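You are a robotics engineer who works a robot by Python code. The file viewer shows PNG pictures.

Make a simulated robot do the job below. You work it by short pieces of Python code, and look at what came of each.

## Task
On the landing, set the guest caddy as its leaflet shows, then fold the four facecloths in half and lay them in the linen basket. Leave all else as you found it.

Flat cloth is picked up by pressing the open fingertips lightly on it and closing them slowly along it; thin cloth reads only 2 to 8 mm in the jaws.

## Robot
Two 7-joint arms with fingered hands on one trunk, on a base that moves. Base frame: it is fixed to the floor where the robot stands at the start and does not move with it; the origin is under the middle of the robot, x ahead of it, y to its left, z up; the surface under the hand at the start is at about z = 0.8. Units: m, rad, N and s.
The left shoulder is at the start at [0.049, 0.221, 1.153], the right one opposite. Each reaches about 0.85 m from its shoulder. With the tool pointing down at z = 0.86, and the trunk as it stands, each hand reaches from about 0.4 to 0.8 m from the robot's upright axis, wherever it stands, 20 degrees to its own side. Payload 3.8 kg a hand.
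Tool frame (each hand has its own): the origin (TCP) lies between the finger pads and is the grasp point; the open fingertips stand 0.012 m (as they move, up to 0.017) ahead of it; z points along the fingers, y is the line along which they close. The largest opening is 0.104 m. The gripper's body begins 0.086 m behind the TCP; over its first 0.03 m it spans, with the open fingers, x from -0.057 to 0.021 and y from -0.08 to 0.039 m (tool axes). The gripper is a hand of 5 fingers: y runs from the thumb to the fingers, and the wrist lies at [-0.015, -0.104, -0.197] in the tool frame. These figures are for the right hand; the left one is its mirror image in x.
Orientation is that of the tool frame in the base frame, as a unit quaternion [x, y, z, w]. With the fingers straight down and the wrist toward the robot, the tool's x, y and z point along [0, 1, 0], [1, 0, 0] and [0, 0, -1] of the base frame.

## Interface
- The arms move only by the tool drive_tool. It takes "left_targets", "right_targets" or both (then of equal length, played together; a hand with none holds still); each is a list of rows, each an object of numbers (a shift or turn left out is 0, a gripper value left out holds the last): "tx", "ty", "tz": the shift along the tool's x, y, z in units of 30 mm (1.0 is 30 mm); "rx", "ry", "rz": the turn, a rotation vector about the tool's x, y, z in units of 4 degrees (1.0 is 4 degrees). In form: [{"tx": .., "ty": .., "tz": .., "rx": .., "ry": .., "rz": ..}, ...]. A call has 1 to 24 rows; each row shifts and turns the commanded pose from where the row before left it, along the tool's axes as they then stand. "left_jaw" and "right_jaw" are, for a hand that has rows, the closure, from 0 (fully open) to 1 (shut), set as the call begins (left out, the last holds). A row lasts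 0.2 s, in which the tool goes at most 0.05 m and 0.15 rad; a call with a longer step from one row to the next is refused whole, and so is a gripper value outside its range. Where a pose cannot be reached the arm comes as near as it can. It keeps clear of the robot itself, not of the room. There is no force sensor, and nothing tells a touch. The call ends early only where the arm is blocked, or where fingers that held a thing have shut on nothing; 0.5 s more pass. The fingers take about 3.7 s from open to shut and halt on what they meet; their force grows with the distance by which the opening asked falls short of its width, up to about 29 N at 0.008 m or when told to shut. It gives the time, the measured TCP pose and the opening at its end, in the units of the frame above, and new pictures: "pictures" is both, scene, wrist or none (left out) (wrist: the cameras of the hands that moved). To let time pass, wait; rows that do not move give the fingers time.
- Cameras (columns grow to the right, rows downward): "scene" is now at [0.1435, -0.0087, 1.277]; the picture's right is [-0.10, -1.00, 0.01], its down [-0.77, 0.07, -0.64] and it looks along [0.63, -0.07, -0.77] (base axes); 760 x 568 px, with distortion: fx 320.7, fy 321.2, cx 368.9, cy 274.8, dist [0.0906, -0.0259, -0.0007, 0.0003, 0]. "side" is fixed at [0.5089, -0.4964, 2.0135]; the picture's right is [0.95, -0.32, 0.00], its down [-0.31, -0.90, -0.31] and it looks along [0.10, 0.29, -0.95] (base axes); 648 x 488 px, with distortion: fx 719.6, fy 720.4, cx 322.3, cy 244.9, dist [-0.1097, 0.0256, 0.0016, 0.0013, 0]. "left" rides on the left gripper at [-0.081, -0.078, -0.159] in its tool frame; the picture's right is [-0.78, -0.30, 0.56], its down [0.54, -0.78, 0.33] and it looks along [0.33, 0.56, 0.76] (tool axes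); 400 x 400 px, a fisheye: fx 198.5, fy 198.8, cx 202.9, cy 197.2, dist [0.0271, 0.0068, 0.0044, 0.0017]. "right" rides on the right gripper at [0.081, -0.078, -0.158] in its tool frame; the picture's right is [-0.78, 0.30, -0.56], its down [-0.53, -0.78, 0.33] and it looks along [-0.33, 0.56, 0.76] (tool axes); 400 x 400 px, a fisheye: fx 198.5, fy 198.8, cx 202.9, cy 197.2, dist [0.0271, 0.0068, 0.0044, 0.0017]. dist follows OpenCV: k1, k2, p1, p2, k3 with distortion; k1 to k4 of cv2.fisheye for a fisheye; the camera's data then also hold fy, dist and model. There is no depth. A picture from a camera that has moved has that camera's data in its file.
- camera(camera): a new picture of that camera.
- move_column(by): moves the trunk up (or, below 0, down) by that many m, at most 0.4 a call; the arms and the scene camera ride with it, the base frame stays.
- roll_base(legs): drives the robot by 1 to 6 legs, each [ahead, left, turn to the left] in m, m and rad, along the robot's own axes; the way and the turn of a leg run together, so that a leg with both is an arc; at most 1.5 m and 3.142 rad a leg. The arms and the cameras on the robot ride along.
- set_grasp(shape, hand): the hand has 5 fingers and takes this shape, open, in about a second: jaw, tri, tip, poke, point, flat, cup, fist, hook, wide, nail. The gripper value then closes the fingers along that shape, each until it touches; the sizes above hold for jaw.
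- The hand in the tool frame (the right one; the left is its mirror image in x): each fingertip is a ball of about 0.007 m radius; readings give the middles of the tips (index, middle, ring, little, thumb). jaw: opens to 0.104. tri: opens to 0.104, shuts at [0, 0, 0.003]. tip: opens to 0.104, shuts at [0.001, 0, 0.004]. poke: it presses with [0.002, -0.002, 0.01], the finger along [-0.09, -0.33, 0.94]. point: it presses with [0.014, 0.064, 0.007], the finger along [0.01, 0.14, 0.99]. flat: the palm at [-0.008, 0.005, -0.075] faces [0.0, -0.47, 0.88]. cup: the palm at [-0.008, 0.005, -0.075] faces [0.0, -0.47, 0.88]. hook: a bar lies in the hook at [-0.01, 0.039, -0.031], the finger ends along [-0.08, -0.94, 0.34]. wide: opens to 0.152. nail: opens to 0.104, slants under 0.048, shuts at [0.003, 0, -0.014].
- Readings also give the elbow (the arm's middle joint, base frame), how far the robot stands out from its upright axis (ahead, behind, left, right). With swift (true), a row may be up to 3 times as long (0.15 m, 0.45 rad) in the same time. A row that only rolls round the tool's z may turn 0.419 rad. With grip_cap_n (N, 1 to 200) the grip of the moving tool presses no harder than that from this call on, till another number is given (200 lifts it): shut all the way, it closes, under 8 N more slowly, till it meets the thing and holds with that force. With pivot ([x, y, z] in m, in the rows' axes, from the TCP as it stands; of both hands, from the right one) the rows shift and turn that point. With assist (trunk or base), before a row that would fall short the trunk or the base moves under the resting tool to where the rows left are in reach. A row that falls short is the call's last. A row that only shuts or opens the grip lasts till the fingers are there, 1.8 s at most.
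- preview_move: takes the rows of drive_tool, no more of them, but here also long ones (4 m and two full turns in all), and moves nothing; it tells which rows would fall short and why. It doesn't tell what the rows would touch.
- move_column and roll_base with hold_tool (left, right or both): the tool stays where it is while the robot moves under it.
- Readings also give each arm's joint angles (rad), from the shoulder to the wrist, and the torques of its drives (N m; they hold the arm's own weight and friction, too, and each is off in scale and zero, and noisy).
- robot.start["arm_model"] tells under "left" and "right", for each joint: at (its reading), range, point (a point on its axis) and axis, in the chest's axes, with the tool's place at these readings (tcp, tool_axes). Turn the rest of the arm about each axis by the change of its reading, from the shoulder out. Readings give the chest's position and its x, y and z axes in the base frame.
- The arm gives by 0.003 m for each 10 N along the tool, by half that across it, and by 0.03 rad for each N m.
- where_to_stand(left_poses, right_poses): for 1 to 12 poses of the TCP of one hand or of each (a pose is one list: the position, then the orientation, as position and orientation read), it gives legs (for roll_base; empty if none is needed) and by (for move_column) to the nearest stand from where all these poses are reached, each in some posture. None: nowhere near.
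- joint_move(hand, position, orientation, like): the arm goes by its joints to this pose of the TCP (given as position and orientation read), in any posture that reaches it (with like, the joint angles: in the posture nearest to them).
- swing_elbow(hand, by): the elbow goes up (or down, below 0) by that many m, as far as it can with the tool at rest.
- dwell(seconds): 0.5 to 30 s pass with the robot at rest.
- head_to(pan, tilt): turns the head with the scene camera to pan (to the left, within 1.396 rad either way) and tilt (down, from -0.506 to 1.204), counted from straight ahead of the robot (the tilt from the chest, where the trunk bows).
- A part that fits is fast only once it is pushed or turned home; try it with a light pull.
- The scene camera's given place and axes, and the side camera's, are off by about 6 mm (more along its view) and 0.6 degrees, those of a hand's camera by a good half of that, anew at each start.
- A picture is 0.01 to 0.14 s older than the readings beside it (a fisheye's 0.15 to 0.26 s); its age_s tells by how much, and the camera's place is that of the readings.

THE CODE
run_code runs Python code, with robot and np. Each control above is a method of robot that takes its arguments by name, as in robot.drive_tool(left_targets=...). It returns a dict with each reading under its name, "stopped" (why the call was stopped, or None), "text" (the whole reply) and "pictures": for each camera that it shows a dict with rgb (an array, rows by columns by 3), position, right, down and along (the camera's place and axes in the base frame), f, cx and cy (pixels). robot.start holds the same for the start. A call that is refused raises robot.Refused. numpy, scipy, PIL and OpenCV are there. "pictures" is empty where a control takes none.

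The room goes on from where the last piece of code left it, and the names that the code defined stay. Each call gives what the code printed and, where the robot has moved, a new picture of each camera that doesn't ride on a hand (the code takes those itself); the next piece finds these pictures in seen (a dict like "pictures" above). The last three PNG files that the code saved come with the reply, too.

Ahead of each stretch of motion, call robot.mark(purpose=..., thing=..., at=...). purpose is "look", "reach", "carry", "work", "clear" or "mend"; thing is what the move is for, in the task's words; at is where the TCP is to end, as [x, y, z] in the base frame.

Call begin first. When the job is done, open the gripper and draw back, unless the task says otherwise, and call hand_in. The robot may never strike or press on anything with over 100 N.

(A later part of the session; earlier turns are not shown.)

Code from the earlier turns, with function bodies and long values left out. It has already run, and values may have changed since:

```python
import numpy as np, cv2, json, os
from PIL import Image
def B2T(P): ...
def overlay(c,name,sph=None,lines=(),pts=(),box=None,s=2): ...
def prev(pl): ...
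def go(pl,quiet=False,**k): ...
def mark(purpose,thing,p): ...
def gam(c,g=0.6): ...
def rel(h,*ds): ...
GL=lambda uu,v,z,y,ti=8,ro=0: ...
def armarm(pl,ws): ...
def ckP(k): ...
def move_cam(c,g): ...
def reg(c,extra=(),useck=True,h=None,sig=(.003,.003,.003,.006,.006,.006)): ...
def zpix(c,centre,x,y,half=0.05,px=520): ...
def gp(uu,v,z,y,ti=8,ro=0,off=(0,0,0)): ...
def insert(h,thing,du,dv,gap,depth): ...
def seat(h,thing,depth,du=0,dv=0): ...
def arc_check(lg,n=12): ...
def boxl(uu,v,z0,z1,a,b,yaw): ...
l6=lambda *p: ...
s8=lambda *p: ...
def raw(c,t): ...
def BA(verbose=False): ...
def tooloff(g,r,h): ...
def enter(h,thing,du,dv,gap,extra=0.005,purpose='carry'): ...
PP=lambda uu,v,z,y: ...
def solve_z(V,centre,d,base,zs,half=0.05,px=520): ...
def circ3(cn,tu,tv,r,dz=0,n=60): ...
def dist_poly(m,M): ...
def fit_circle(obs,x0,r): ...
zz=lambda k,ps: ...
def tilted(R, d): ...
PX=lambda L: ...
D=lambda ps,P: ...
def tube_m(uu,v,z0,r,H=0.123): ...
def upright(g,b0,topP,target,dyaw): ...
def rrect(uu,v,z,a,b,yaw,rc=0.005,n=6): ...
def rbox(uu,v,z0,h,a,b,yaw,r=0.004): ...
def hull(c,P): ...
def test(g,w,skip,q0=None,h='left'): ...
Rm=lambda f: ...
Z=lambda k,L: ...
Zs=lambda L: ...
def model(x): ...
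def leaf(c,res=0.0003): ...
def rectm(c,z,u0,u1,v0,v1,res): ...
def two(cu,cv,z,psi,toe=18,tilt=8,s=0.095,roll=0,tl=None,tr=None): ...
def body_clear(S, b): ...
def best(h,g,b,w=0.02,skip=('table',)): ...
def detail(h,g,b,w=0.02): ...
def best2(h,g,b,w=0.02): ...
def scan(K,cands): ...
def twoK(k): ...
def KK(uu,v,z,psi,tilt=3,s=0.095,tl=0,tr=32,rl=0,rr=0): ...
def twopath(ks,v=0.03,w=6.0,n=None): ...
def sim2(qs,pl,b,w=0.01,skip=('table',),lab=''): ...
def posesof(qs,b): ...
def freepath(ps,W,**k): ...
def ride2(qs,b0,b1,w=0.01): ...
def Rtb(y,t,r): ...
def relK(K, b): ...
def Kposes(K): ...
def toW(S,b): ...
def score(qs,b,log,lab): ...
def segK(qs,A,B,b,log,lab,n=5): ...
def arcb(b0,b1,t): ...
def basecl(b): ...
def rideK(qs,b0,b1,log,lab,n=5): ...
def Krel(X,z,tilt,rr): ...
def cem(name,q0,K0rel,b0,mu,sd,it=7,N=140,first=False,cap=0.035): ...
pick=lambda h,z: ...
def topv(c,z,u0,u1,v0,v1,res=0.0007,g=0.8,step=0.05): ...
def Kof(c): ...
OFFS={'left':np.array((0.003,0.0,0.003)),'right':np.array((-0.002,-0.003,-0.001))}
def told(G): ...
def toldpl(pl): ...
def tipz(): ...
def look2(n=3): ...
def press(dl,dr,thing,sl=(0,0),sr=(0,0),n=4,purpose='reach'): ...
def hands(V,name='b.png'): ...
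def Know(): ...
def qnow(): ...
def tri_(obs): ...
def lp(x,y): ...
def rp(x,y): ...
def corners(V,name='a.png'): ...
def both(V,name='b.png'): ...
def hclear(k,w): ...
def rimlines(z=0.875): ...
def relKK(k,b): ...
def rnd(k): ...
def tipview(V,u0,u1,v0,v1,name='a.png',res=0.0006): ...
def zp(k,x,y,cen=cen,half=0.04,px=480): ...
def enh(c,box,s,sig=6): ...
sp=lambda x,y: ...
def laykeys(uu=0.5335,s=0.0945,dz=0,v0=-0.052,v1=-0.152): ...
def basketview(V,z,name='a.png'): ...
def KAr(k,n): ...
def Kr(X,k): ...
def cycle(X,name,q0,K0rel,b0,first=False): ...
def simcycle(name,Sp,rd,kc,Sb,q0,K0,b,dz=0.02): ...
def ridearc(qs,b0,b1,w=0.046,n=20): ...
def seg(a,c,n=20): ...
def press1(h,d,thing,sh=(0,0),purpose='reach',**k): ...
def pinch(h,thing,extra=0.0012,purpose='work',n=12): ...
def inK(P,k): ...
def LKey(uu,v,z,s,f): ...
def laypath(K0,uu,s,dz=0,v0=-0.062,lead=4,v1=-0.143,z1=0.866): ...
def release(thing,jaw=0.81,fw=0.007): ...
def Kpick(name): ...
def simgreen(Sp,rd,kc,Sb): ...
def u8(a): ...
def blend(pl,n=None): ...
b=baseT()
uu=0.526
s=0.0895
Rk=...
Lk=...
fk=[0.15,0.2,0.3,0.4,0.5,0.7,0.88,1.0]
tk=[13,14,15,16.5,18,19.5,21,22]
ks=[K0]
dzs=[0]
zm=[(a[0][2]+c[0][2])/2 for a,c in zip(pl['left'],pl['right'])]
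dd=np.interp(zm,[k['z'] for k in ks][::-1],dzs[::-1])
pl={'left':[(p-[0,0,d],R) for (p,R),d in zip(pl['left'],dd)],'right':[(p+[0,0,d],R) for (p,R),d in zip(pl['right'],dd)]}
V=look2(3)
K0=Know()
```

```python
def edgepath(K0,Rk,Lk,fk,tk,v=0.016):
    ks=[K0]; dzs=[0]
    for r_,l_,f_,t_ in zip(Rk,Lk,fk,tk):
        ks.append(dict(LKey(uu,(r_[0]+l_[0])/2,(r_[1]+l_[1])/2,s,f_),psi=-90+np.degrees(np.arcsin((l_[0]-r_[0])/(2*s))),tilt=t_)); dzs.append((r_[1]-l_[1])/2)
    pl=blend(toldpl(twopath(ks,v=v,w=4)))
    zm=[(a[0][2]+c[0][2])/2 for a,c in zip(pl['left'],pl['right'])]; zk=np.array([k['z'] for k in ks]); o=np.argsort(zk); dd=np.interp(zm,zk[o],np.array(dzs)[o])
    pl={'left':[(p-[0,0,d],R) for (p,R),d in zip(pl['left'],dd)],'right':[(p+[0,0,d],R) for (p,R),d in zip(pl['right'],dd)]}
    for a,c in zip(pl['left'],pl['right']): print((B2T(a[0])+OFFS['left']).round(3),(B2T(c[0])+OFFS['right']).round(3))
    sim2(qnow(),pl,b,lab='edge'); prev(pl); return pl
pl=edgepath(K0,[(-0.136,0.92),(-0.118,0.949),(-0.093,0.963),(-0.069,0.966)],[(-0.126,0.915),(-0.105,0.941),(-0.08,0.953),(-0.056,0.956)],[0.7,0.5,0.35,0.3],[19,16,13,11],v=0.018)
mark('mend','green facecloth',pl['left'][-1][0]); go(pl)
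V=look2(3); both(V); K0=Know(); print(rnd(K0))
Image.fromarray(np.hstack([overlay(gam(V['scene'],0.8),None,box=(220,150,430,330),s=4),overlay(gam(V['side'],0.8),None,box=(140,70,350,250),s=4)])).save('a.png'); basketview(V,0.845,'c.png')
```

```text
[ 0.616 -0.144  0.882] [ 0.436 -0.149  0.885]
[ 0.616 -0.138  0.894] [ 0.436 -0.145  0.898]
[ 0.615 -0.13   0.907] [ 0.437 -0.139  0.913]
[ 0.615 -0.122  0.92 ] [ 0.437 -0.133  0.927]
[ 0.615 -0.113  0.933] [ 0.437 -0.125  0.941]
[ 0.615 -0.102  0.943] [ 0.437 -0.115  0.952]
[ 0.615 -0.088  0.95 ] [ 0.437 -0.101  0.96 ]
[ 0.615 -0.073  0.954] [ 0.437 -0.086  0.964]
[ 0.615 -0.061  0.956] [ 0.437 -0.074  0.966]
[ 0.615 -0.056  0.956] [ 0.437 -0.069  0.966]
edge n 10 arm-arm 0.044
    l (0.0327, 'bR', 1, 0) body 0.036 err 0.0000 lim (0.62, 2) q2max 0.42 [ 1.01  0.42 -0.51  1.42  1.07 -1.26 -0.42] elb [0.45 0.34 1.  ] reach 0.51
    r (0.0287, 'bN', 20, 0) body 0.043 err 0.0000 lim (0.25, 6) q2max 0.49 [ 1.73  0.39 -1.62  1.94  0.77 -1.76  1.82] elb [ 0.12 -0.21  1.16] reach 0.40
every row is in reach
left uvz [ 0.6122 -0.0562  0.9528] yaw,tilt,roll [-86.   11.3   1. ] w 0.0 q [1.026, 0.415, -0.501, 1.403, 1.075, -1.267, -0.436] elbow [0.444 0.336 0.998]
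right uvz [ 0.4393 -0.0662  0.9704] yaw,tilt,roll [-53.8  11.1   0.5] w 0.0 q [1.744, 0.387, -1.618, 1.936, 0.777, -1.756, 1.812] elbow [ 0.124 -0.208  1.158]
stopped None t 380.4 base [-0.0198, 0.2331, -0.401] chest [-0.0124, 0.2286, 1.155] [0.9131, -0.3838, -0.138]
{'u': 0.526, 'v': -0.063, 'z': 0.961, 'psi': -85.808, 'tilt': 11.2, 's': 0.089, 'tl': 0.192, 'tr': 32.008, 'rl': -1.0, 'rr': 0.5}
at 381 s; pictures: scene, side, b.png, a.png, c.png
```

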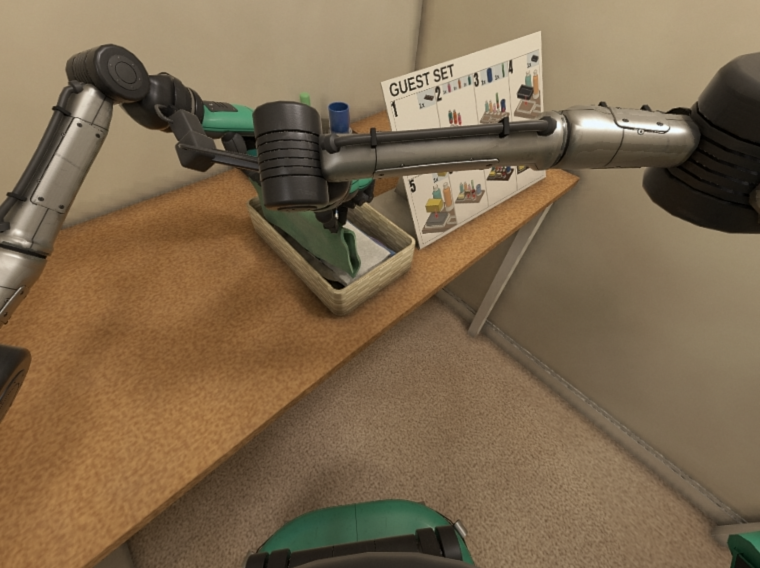

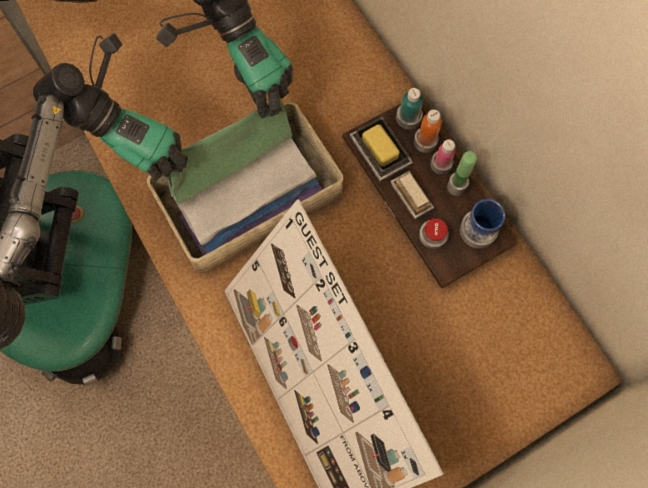

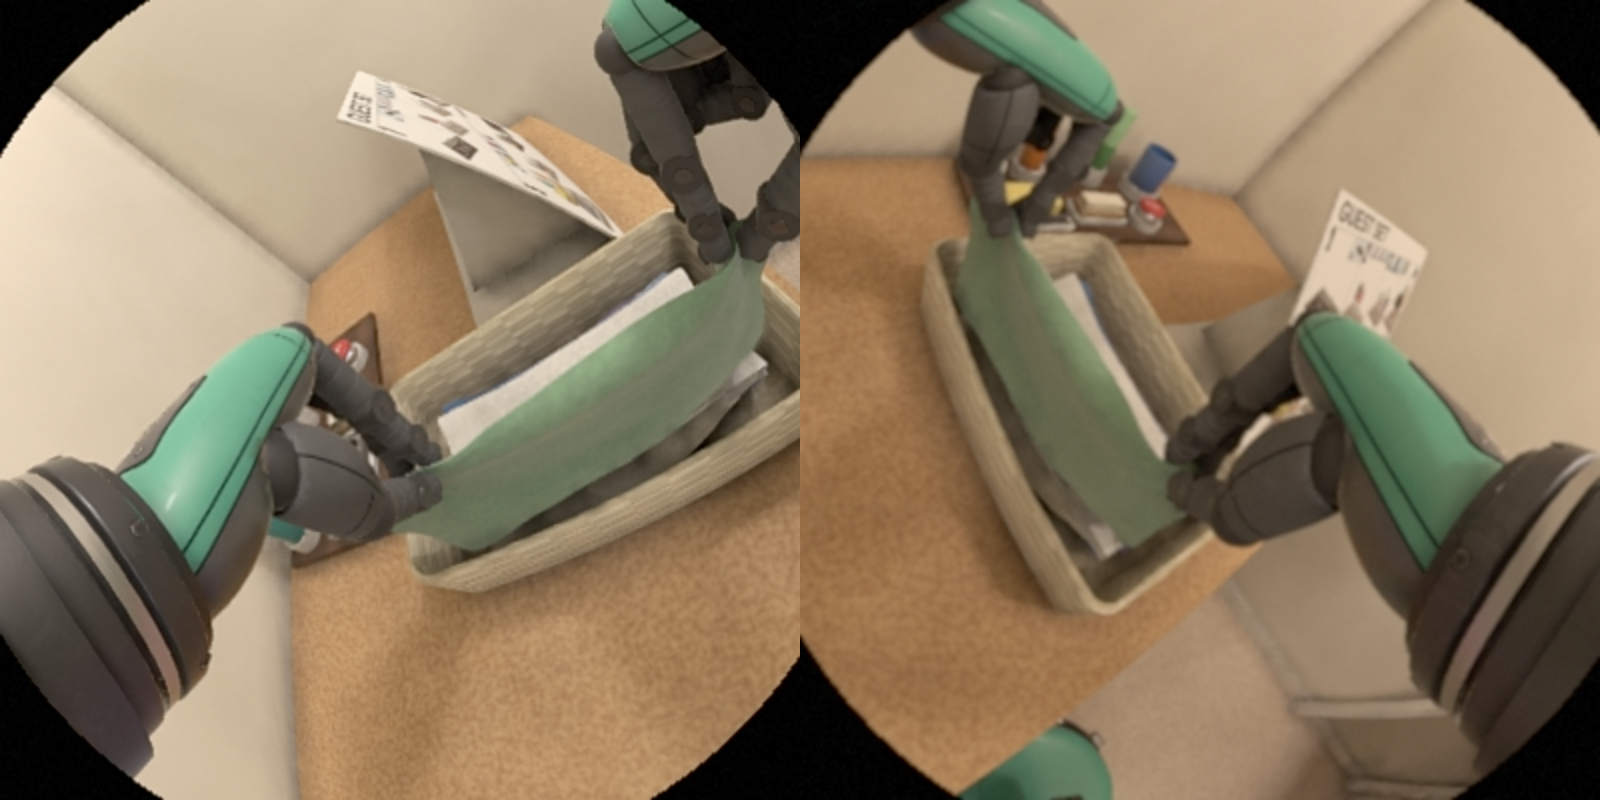

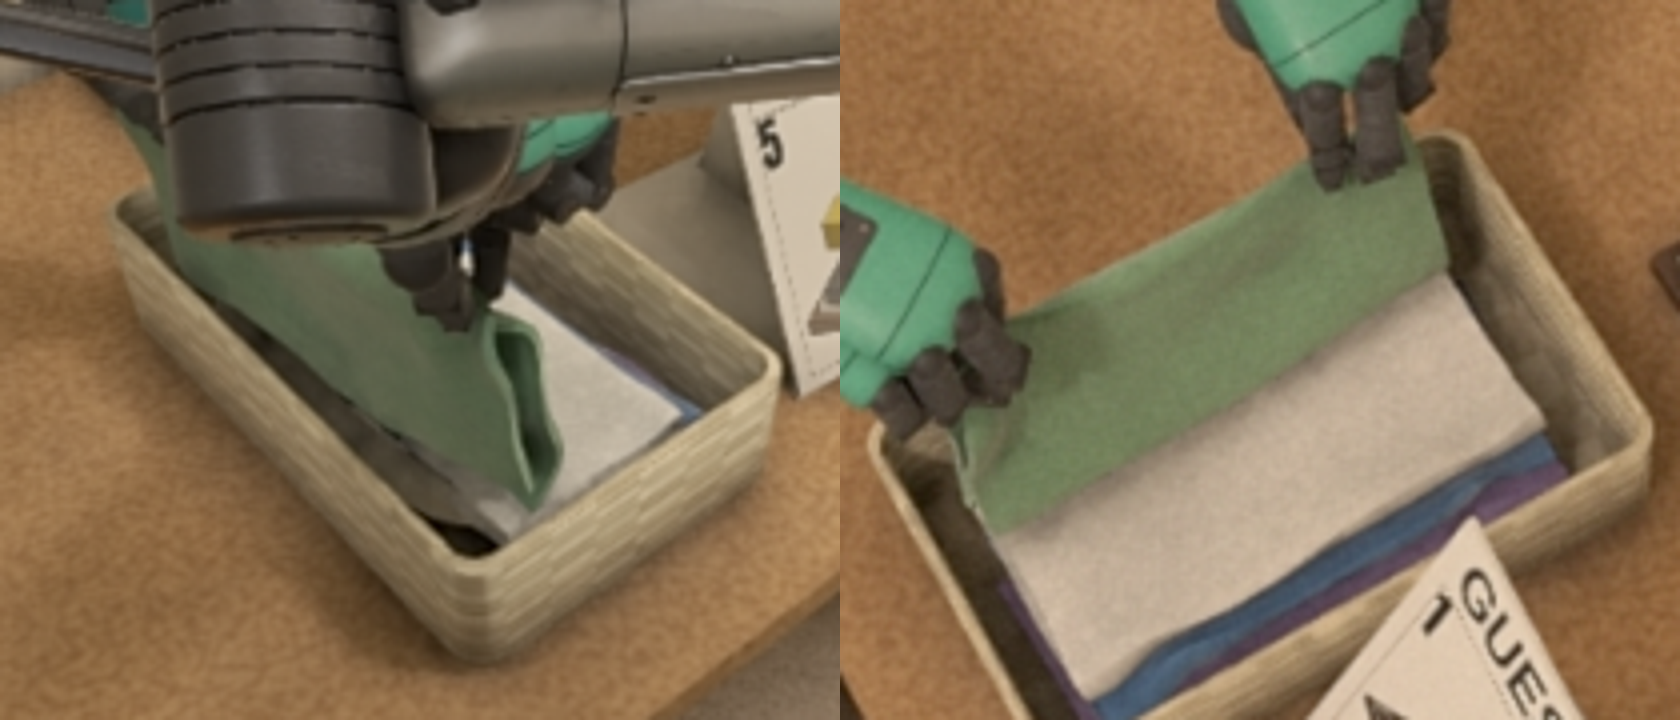

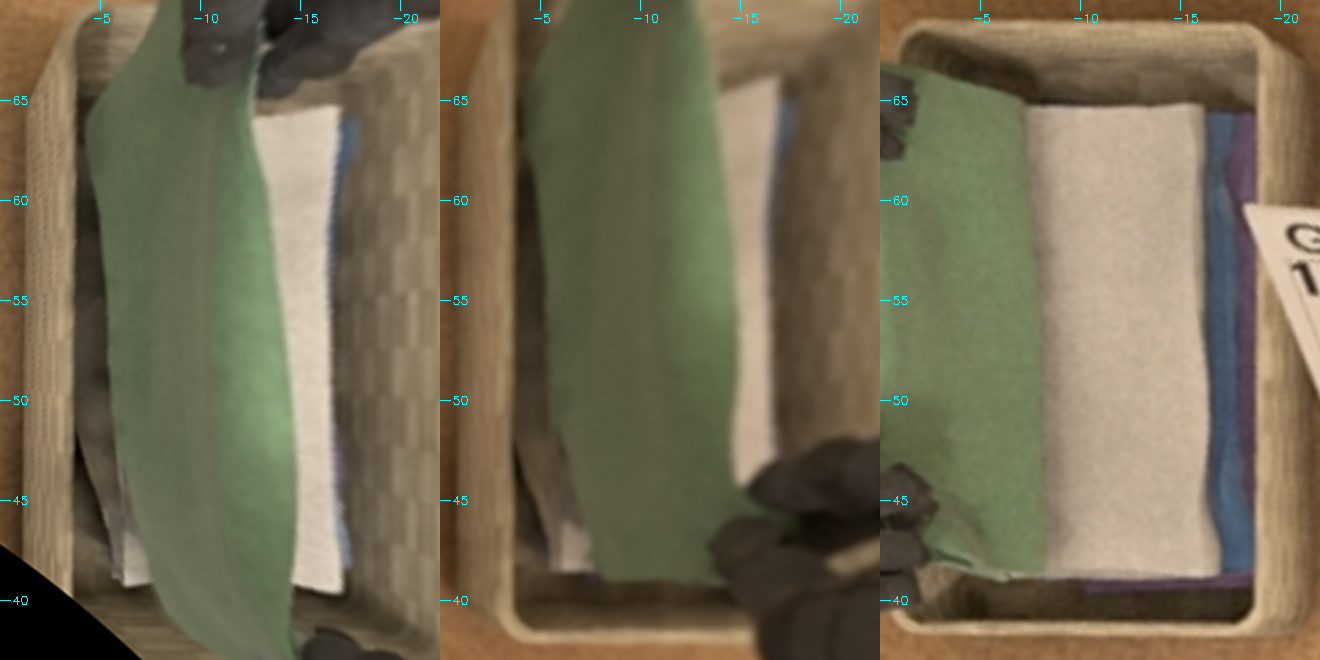

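```python
pl=edgepath(K0,[(-0.071,0.957),(-0.079,0.951),(-0.099,0.944),(-0.121,0.925),(-0.142,0.899),(-0.156,0.879)],[(-0.064,0.947),(-0.072,0.941),(-0.089,0.934),(-0.109,0.918),(-0.131,0.895),(-0.146,0.876)],[0.35,0.4,0.5,0.7,0.88,1.0],[12,13,15,17,19,20],v=0.015)
mark('carry','green facecloth',pl['left'][-1][0]); go(pl)
V=look2(3); both(V); K0=Know(); print(rnd(K0)); basketview(V,0.85)
```

```text
[ 0.615 -0.06   0.95 ] [ 0.437 -0.069  0.964]
[ 0.615 -0.068  0.939] [ 0.437 -0.075  0.958]
[ 0.615 -0.08   0.934] [ 0.437 -0.088  0.952]
[ 0.615 -0.091  0.93 ] [ 0.437 -0.101  0.946]
[ 0.615 -0.101  0.923] [ 0.437 -0.112  0.937]
[ 0.615 -0.11   0.914] [ 0.437 -0.122  0.926]
[ 0.615 -0.119  0.906] [ 0.437 -0.131  0.915]
[ 0.615 -0.128  0.896] [ 0.437 -0.14   0.904]
[ 0.615 -0.137  0.887] [ 0.437 -0.148  0.892]
[ 0.615 -0.144  0.879] [ 0.437 -0.154  0.883]
[ 0.615 -0.146  0.876] [ 0.437 -0.156  0.879]
edge n 11 arm-arm 0.043
    l (0.0261, 'bR', 1, 10) body 0.035 err 0.0000 lim (0.61, 2) q2max 0.41 [ 0.98  0.21 -0.54  1.08  1.07 -0.91 -0.69] elb [0.42 0.28 0.98] reach 0.56
    r (0.0226, 'bR', 5, 10) body 0.042 err 0.0000 lim (0.23, 6) q2max 0.49 [ 1.65  0.49 -1.86  1.88  0.46 -1.59  1.86] elb [ 0.1  -0.23  1.13] reach 0.41
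every row is in reach
left uvz [ 0.6121 -0.1456  0.8733] yaw,tilt,roll [-86.9  19.6   3. ] w 0.0 q [1.004, 0.199, -0.541, 1.068, 1.068, -0.925, -0.695] elbow [0.415 0.281 0.981]
right uvz [ 0.4386 -0.153   0.8817] yaw,tilt,roll [-54.8  20.   -3.1] w 0.0 q [1.646, 0.496, -1.845, 1.878, 0.461, -1.595, 1.85] elbow [ 0.096 -0.225  1.125]
stopped None t 384.0 base [-0.0198, 0.2331, -0.401] chest [-0.0122, 0.2289, 1.1549] [0.9131, -0.3837, -0.1382]
{'u': 0.526, 'v': -0.151, 'z': 0.877, 'psi': -86.686, 'tilt': 19.8, 's': 0.089, 'tl': 0.214, 'tr': 31.886, 'rl': -3.0, 'rr': -3.1}
at 384 s; pictures: scene, side, b.png, a.png
```

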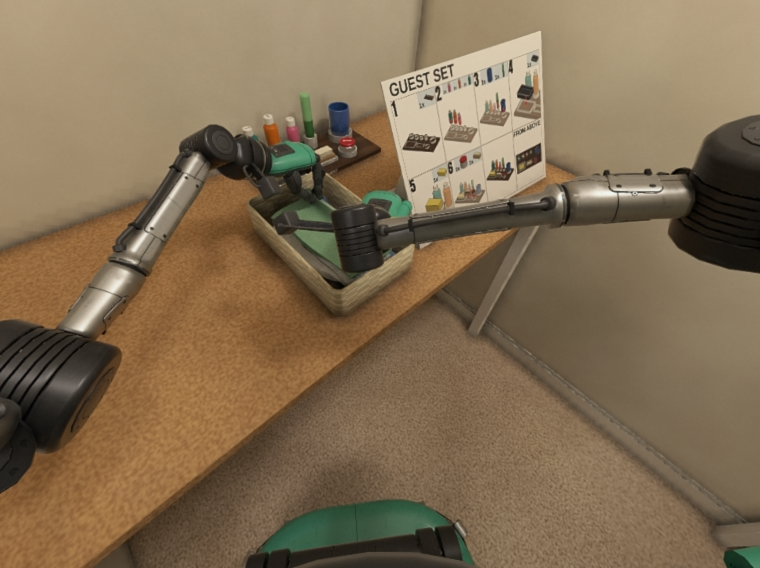

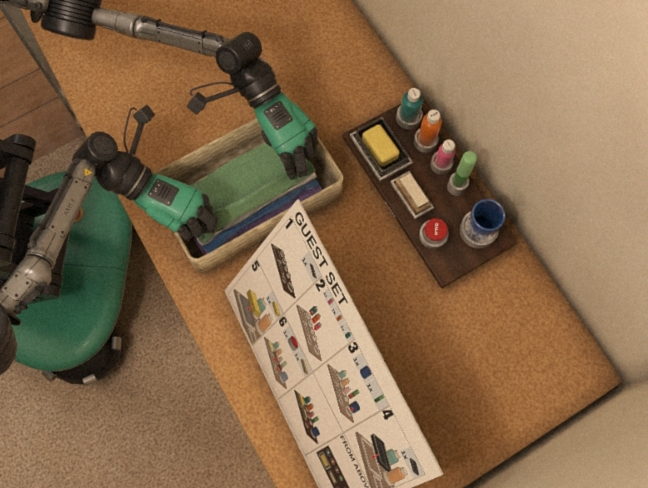

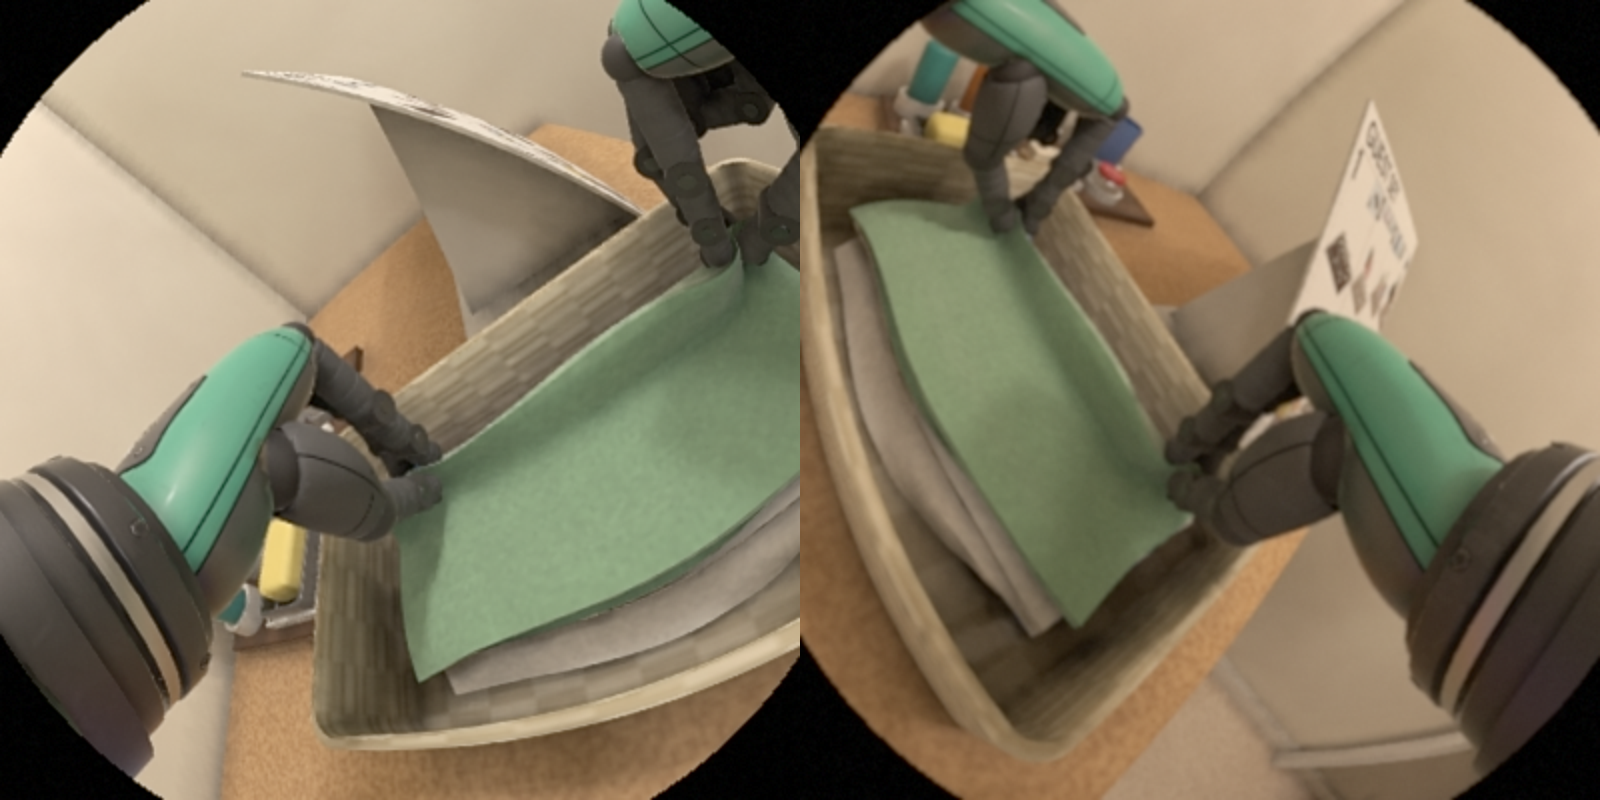

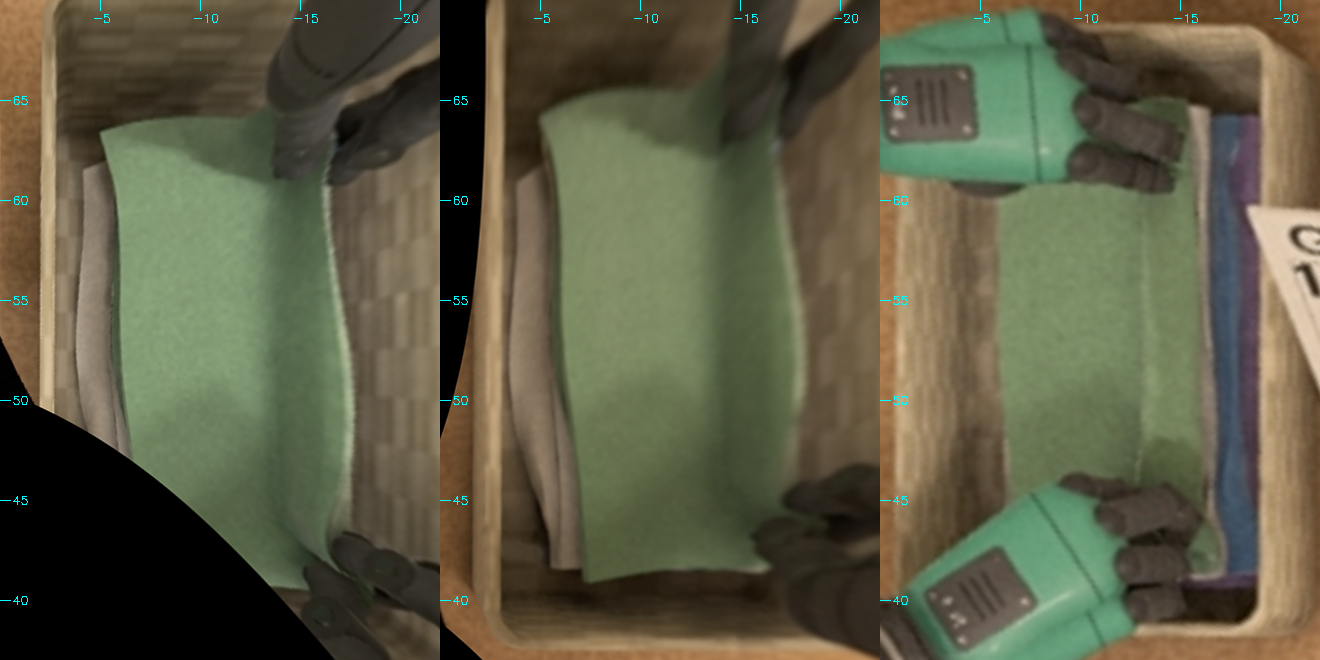

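```python
release('green facecloth',fw=0.005)
V=look2(3); both(V); K0=Know(); print(rnd(K0)); basketview(V,0.855)
```

```text
release n 8 arm-arm 0.043
    l (0.0198, 'bR', 0, 2) body 0.034 err 0.0000 lim (0.59, 2) q2max 0.22 [ 1.06  0.22 -0.54  1.15  1.04 -1.01 -0.58] elb [0.43 0.28 1.  ] reach 0.55
    r (0.0144, 'bR', 5, 2) body 0.049 err 0.0000 lim (0.36, 6) q2max 0.53 [ 1.73  0.52 -1.78  1.94  0.56 -1.64  1.78] elb [ 0.09 -0.23  1.15] reach 0.40
left uvz [ 0.6121 -0.1464  0.9307] yaw,tilt,roll [-86.8  19.6   3. ] w 0.0201 q [1.072, 0.215, -0.534, 1.138, 1.042, -1.018, -0.592] elbow [0.427 0.28  0.999]
right uvz [ 0.4385 -0.1535  0.94  ] yaw,tilt,roll [-54.8  20.   -3.1] w 0.0191 q [1.735, 0.525, -1.77, 1.93, 0.56, -1.644, 1.775] elbow [ 0.089 -0.231  1.151]
stopped None t 386.0 base [-0.0198, 0.2331, -0.401] chest [-0.0124, 0.2286, 1.1556] [0.9131, -0.3838, -0.1376]
{'u': 0.526, 'v': -0.151, 'z': 0.935, 'psi': -86.735, 'tilt': 19.8, 's': 0.089, 'tl': 0.065, 'tr': 31.935, 'rl': -3.0, 'rr': -3.1}
at 386 s; pictures: scene, side, b.png, a.png
```

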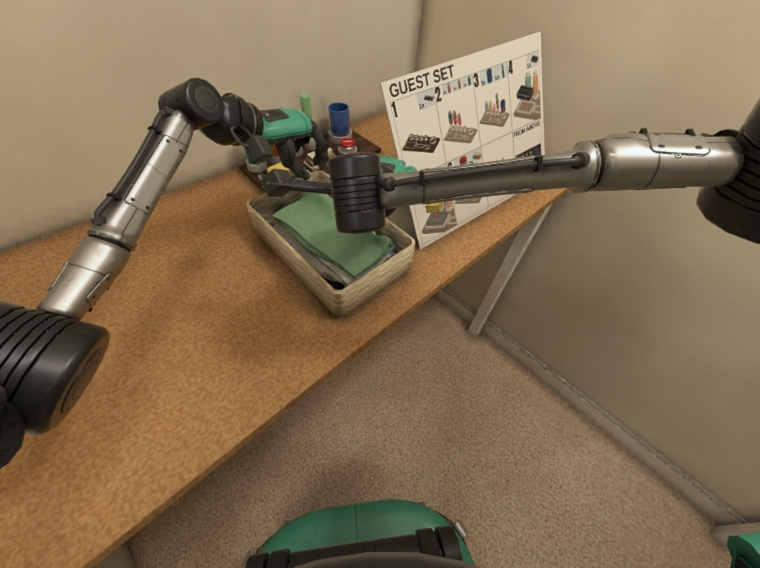

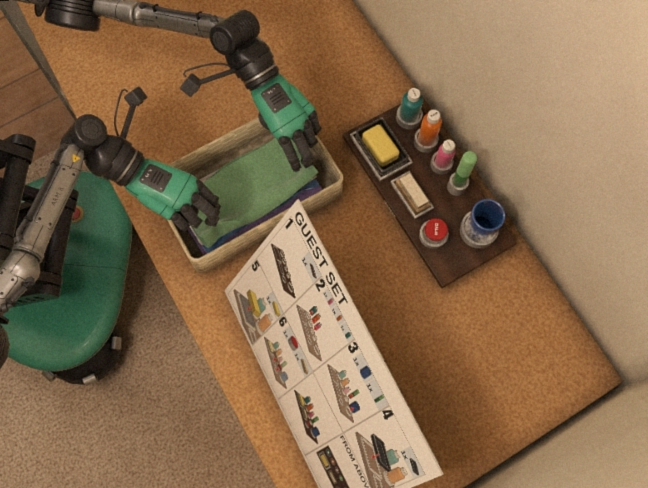

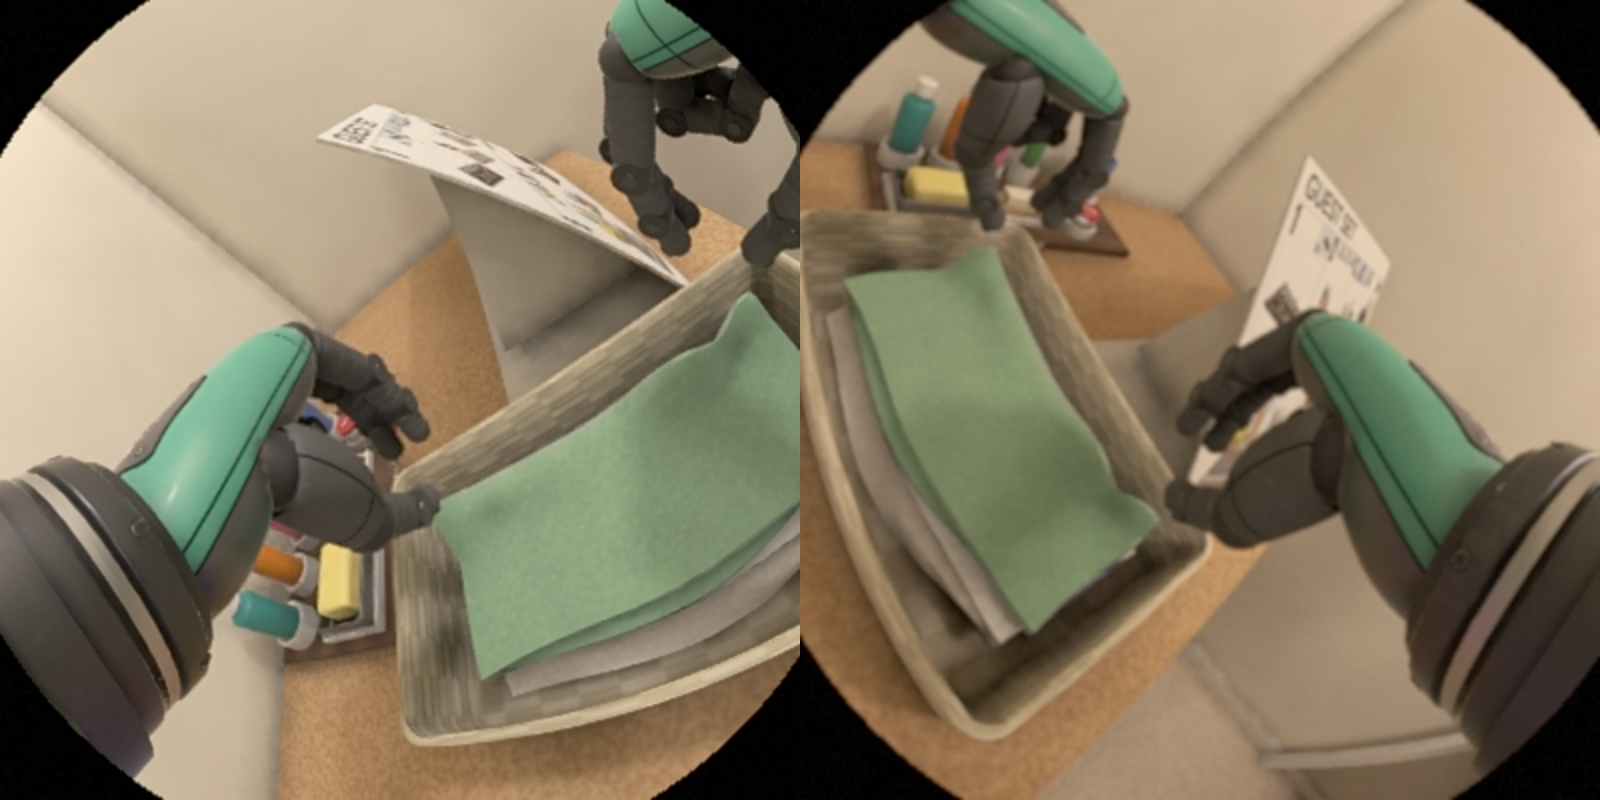

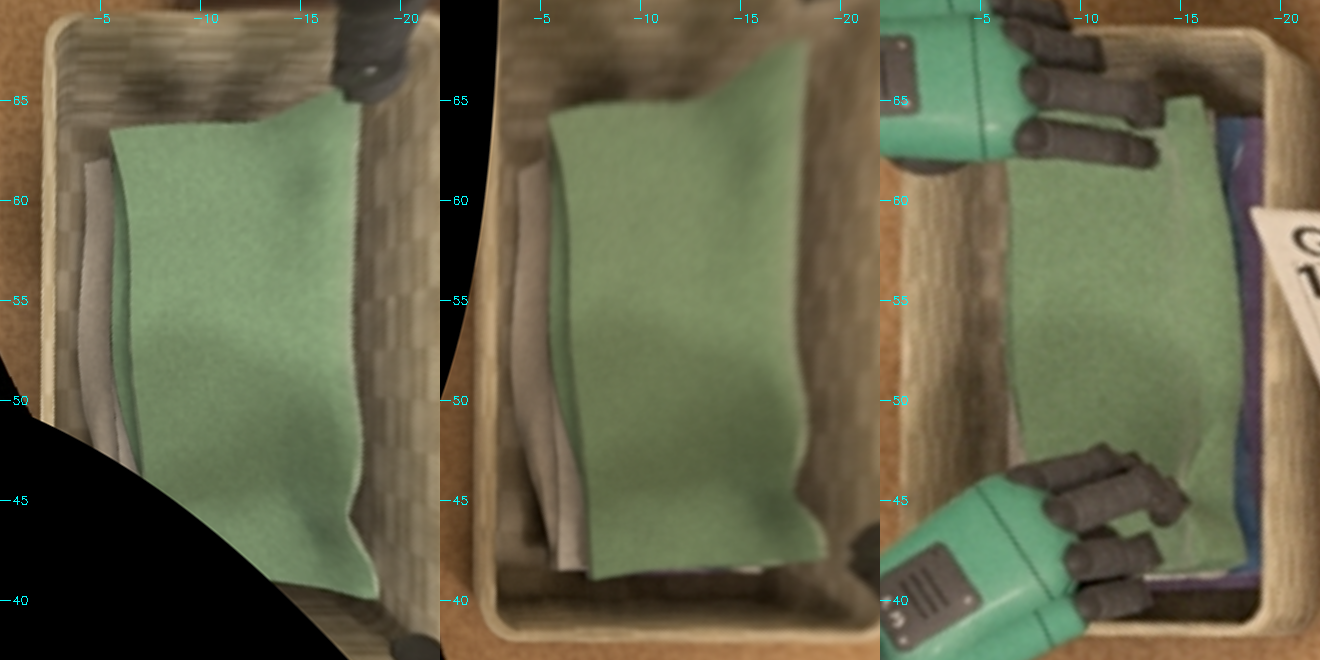

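```python
print('fold near end',tri_({'left':(376,147),'right':(179,260)}),'fold far end',tri_({'left':(218,260),'right':(97,124)}))
print('corners',tri_({'left':(241,339),'right':(23,141)}))
for ke in [KK(0.49,0.0,1.0,-58,15,s=0.115,tr=25),KK(0.50,0.0,1.01,-50,15,s=0.12,tr=20),KK(0.51,0.01,1.01,-55,18,s=0.115,tr=26)]:
    km=dict(K0,z=0.985,v=-0.11,u=0.522,psi=-79,s=0.096,tilt=18,tr=30)
    pl=blend(toldpl(twopath([K0,km,ke],v=0.028,w=5))); sim2(qnow(),pl,b,w=0.104,skip=(),lab=str(rnd(ke))); prev(pl)
```

```text
fold near end (array([ 0.4244, -0.1521,  0.8955]), [1.2, 1.2]) fold far end (array([ 0.6219, -0.1385,  0.8989]), [4.6, 4.6])
corners (array([ 0.6261, -0.0525,  0.8682]), [0.0, 0.0])
{'u': 0.49, 'v': 0.0, 'z': 1.0, 'psi': -58.0, 'tilt': 15.0, 's': 0.115, 'tl': 0.0, 'tr': 25.0, 'rl': 0.0, 'rr': 0.0} n 10 arm-arm 0.043
    l (0.0633, 'bL', 19, 0) body 0.037 err 0.0000 lim (0.43, 4) q2max 0.70 [ 0.66  0.7  -0.27  2.08  0.79 -1.36  0.23] elb [0.42 0.45 0.97] reach 0.37
    r (0.0446, 'bN', 19, 0) body 0.051 err 0.0000 lim (0.24, 4) q2max 0.65 [ 1.82  0.65 -1.63  2.28  0.74 -1.54  1.61] elb [ 0.06 -0.25  1.18] reach 0.32
every row is in reach
{'u': 0.5, 'v': 0.0, 'z': 1.01, 'psi': -50.0, 'tilt': 15.0, 's': 0.12, 'tl': 0.0, 'tr': 20.0, 'rl': 0.0, 'rr': 0.0} n 11 arm-arm 0.043
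    l (0.0628, 'bL', 19, 0) body 0.037 err 0.0000 lim (0.37, 4) q2max 0.71 [ 0.66  0.71 -0.25  2.14  0.69 -1.43  0.36] elb [0.42 0.45 0.97] reach 0.35
    r (0.0444, 'bN', 19, 0) body 0.051 err 0.0000 lim (0.29, 4) q2max 0.69 [ 1.83  0.69 -1.61  2.22  0.77 -1.44  1.5 ] elb [ 0.05 -0.25  1.18] reach 0.33
every row is in reach
{'u': 0.51, 'v': 0.01, 'z': 1.01, 'psi': -55.0, 'tilt': 18.0, 's': 0.115, 'tl': 0.0, 'tr': 26.0, 'rl': 0.0, 'rr': 0.0} n 10 arm-arm 0.043
    l (0.0632, 'bL', 19, 0) body 0.037 err 0.0000 lim (0.41, 4) q2max 0.73 [ 0.62  0.73 -0.21  2.1   0.78 -1.32  0.24] elb [0.42 0.46 0.97] reach 0.36
    r (0.0447, 'bN', 19, 0) body 0.051 err 0.0000 lim (0.28, 4) q2max 0.63 [ 1.83  0.63 -1.63  2.23  0.7  -1.47  1.56] elb [ 0.06 -0.24  1.18] reach 0.33
every row is in reach
at 386 s; pictures: scene, side
```

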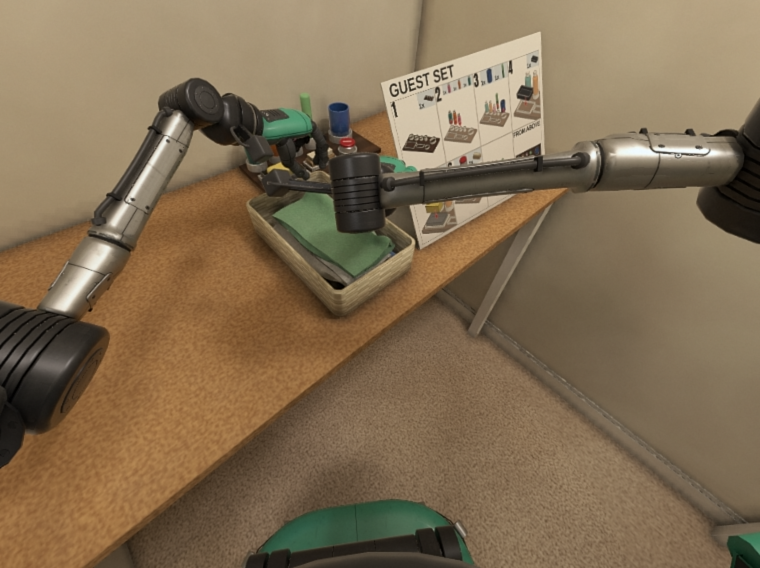

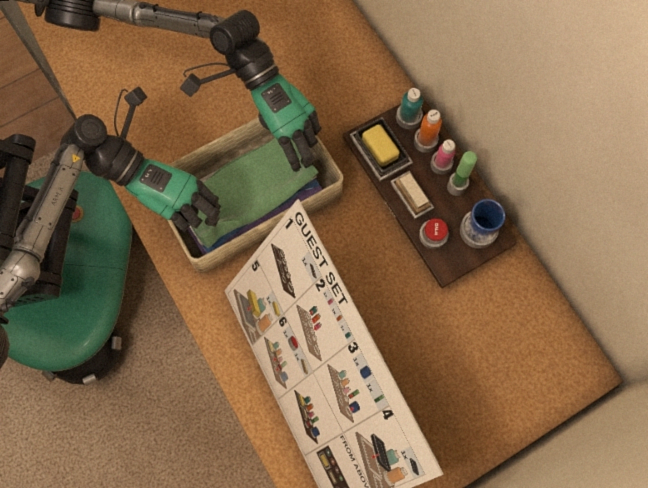

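```python
V=look2(5)
Image.fromarray(np.hstack([overlay(gam(V['scene'],0.8),None,box=(240,170,420,320),s=5),overlay(gam(V['side'],0.8),None,box=(165,120,345,270),s=5)])).save('a.png')
Image.fromarray(np.hstack([overlay(gam(V['left'],0.7),None,box=(180,110,400,380),s=4),overlay(gam(V['right'],0.7),None,box=(0,90,220,360),s=4)])).save('b.png')
```

```text
at 386 s; pictures: a.png, b.png
```

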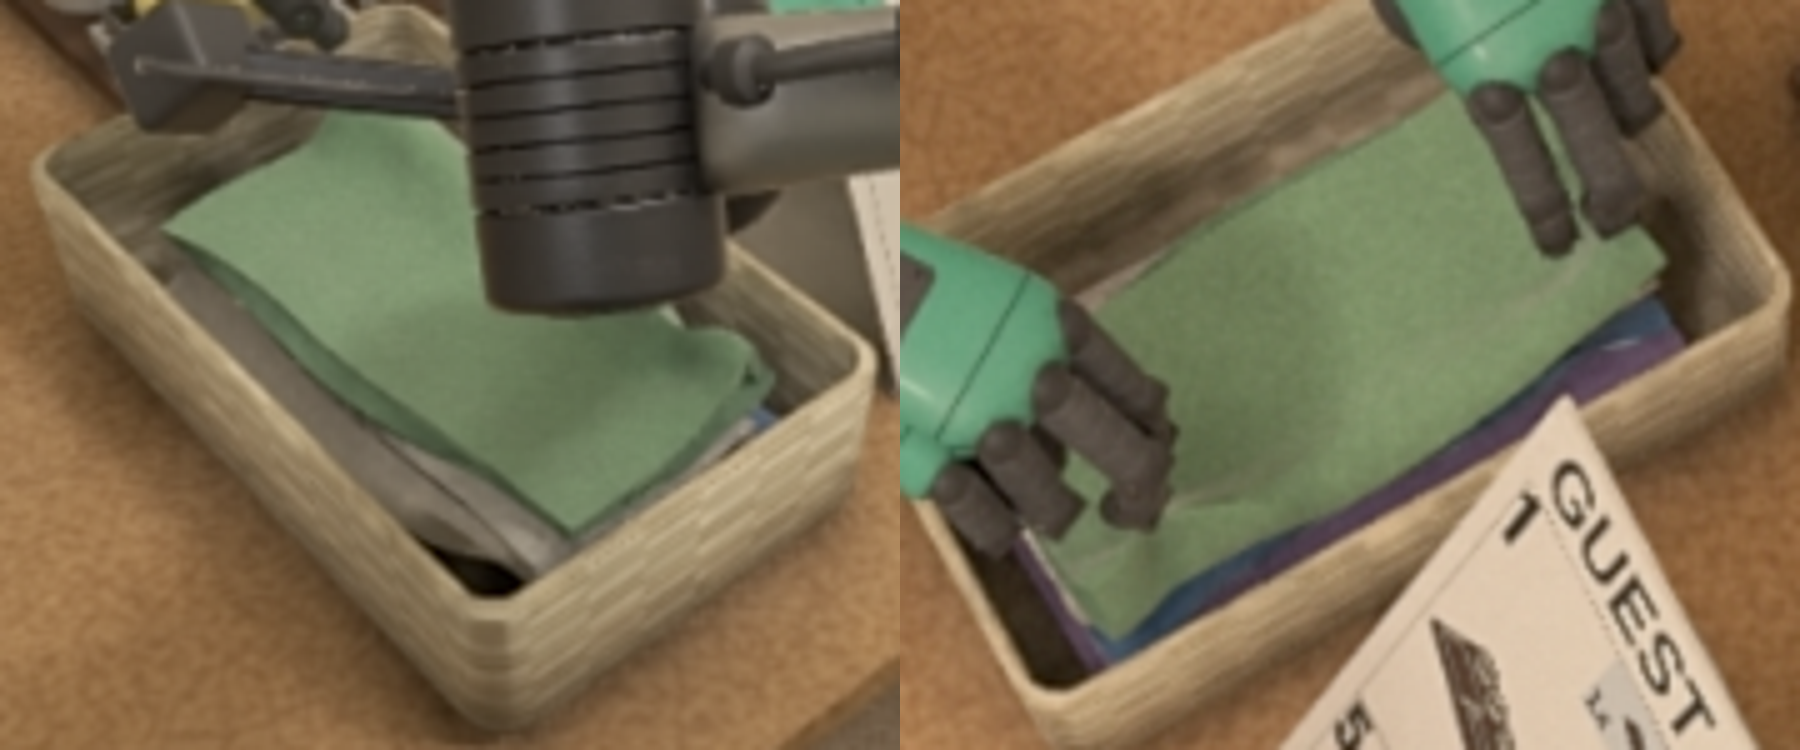

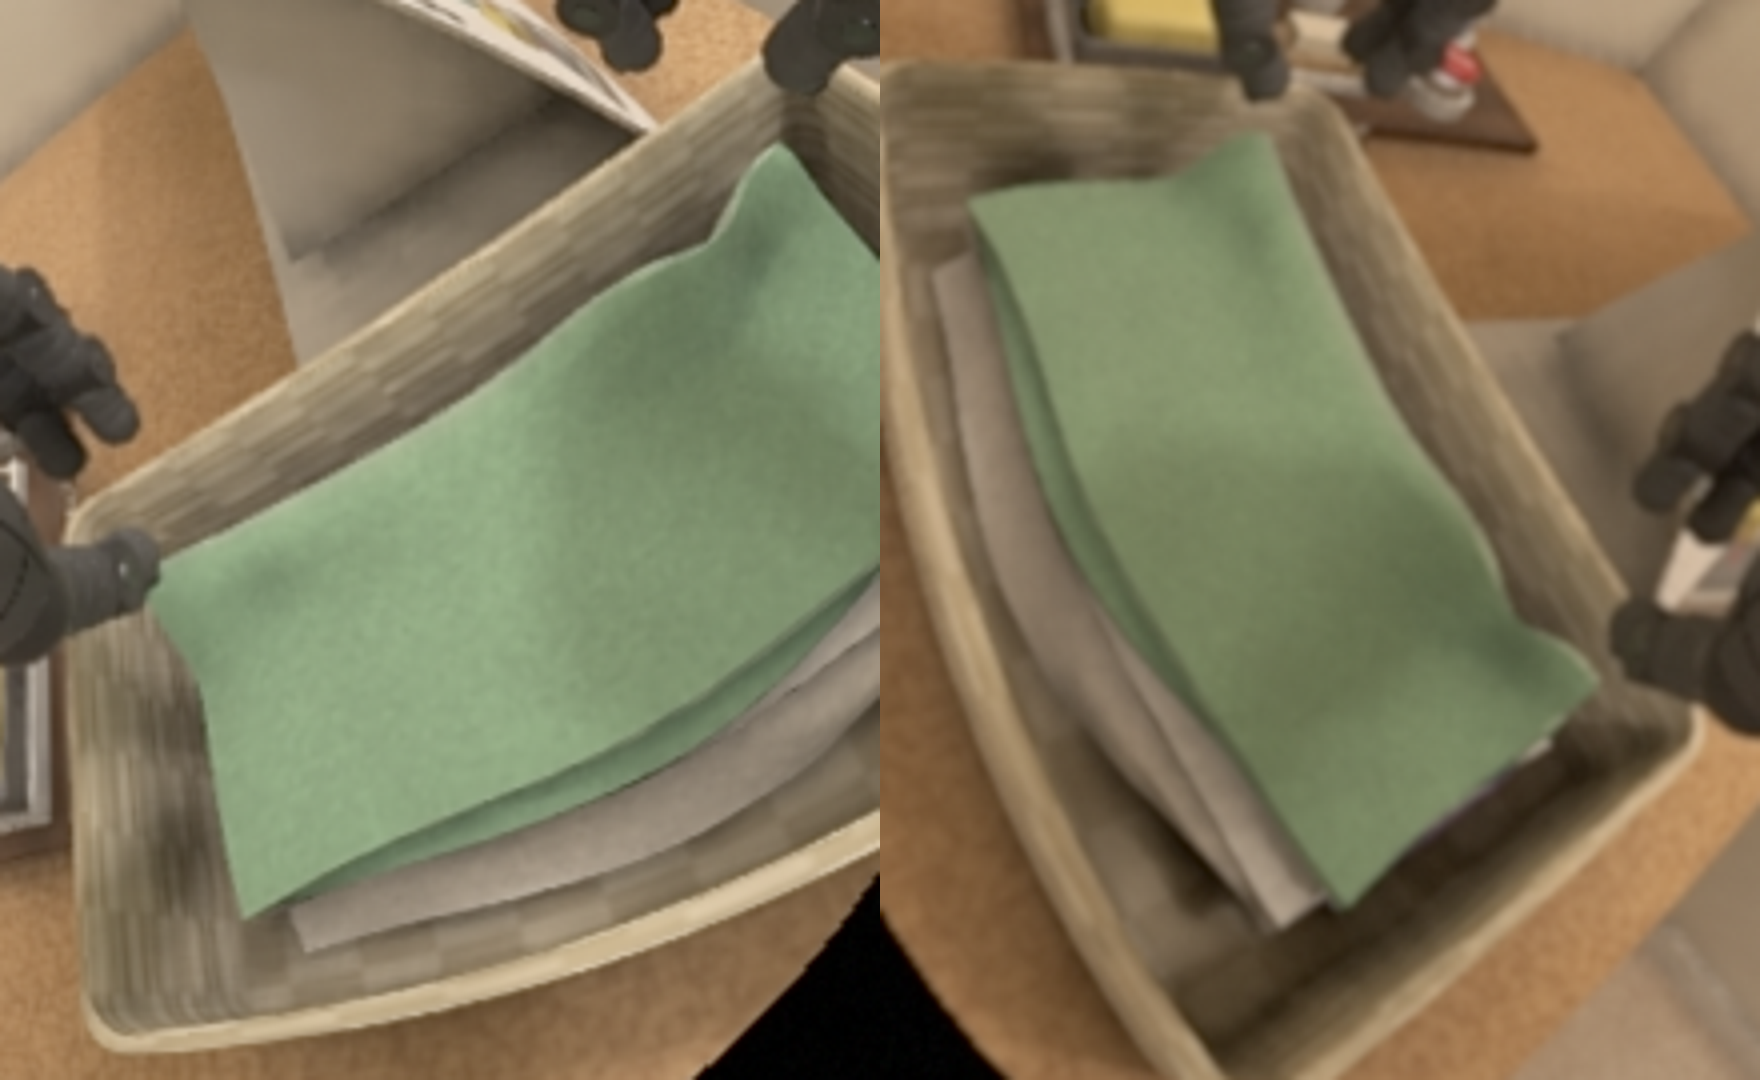

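```python
print('ridge near',tri_({'scene':(391,241),'right':(179.5,260.7),'left':(375,146.3),'side':(202,241)}))
print('ridge near (scene,right,left)',tri_({'scene':(391,241),'right':(179.5,260.7),'left':(375,146.3)}))
print('front near',tri_({'scene':(394.6,246),'side':(208,248)}))
print('rim corner',tri_({'scene':(414.2,240),'side':(194,261)}))
print('far end',tri_({'right':(97,123.5),'left':(217.5,258.5),'side':(314,166)}))
print('far corner',tri_({'right':(23,141),'left':(241.3,339.3),'scene':(272.6,215.6)}))
```

```text
ridge near (array([ 0.417 , -0.1719,  0.8732]), [2.5, 5.2, 4.8, 2.4])
ridge near (scene,right,left) (array([ 0.4172, -0.1684,  0.8767]), [3.0, 5.3, 2.9])
front near (array([ 0.4192, -0.1824,  0.8496]), [0.7, 0.7])
rim corner (array([ 0.3885, -0.1994,  0.8766]), [0.1, 0.1])
far end (array([ 0.6435, -0.1566,  0.8784]), [4.9, 6.3, 2.7])
far corner (array([ 0.6352, -0.0543,  0.855 ]), [3.3, 1.1, 2.4])
at 386 s; pictures: none, as the robot has not moved
```

```python
ke=KK(0.50,0.0,1.01,-52,15,s=0.12,tr=21); km=dict(K0,z=0.985,v=-0.11,u=0.522,psi=-79,s=0.096,tilt=18,tr=30)
pl=blend(toldpl(twopath([K0,km,ke],v=0.026,w=5))); sim2(qnow(),pl,b,w=0.104,skip=(),lab='back')
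mark('clear','linen basket',pl['left'][-1][0]); go(pl,left_jaw=0.0,right_jaw=0.0)
V=look2(4)
Image.fromarray(u8(gam(V['side'],0.8)['rgb'])).resize((1296,976),Image.LANCZOS).save('a.png')
both(V)
Image.fromarray(overlay(gam(V['side'],0.8),None,box=(215,70,545,488),s=3)).save('c.png')
```

```text
back n 11 arm-arm 0.043
    l (0.0632, 'bL', 19, 0) body 0.037 err 0.0000 lim (0.4, 4) q2max 0.71 [ 0.67  0.71 -0.25  2.11  0.72 -1.41  0.32] elb [0.42 0.45 0.97] reach 0.36
    r (0.0437, 'bN', 19, 0) body 0.051 err 0.0000 lim (0.28, 4) q2max 0.68 [ 1.83  0.68 -1.61  2.23  0.77 -1.47  1.53] elb [ 0.05 -0.25  1.18] reach 0.33
left uvz [0.5929 0.0745 1.0062] yaw,tilt,roll [-52.1  15.3  -0.1] w 0.099 q [0.682, 0.707, -0.257, 2.101, 0.731, -1.403, 0.316] elbow [0.42  0.451 0.971]
right uvz [ 0.4075 -0.0709  1.0133] yaw,tilt,roll [-31.1  15.    0.1] w 0.0957 q [1.843, 0.679, -1.607, 2.22, 0.777, -1.47, 1.525] elbow [ 0.048 -0.249  1.182]
stopped None t 388.7 base [-0.0198, 0.2331, -0.401] chest [-0.0125, 0.2286, 1.1555] [0.9131, -0.3838, -0.1376]
at 398 s; pictures: scene, side, a.png, b.png, c.png
```

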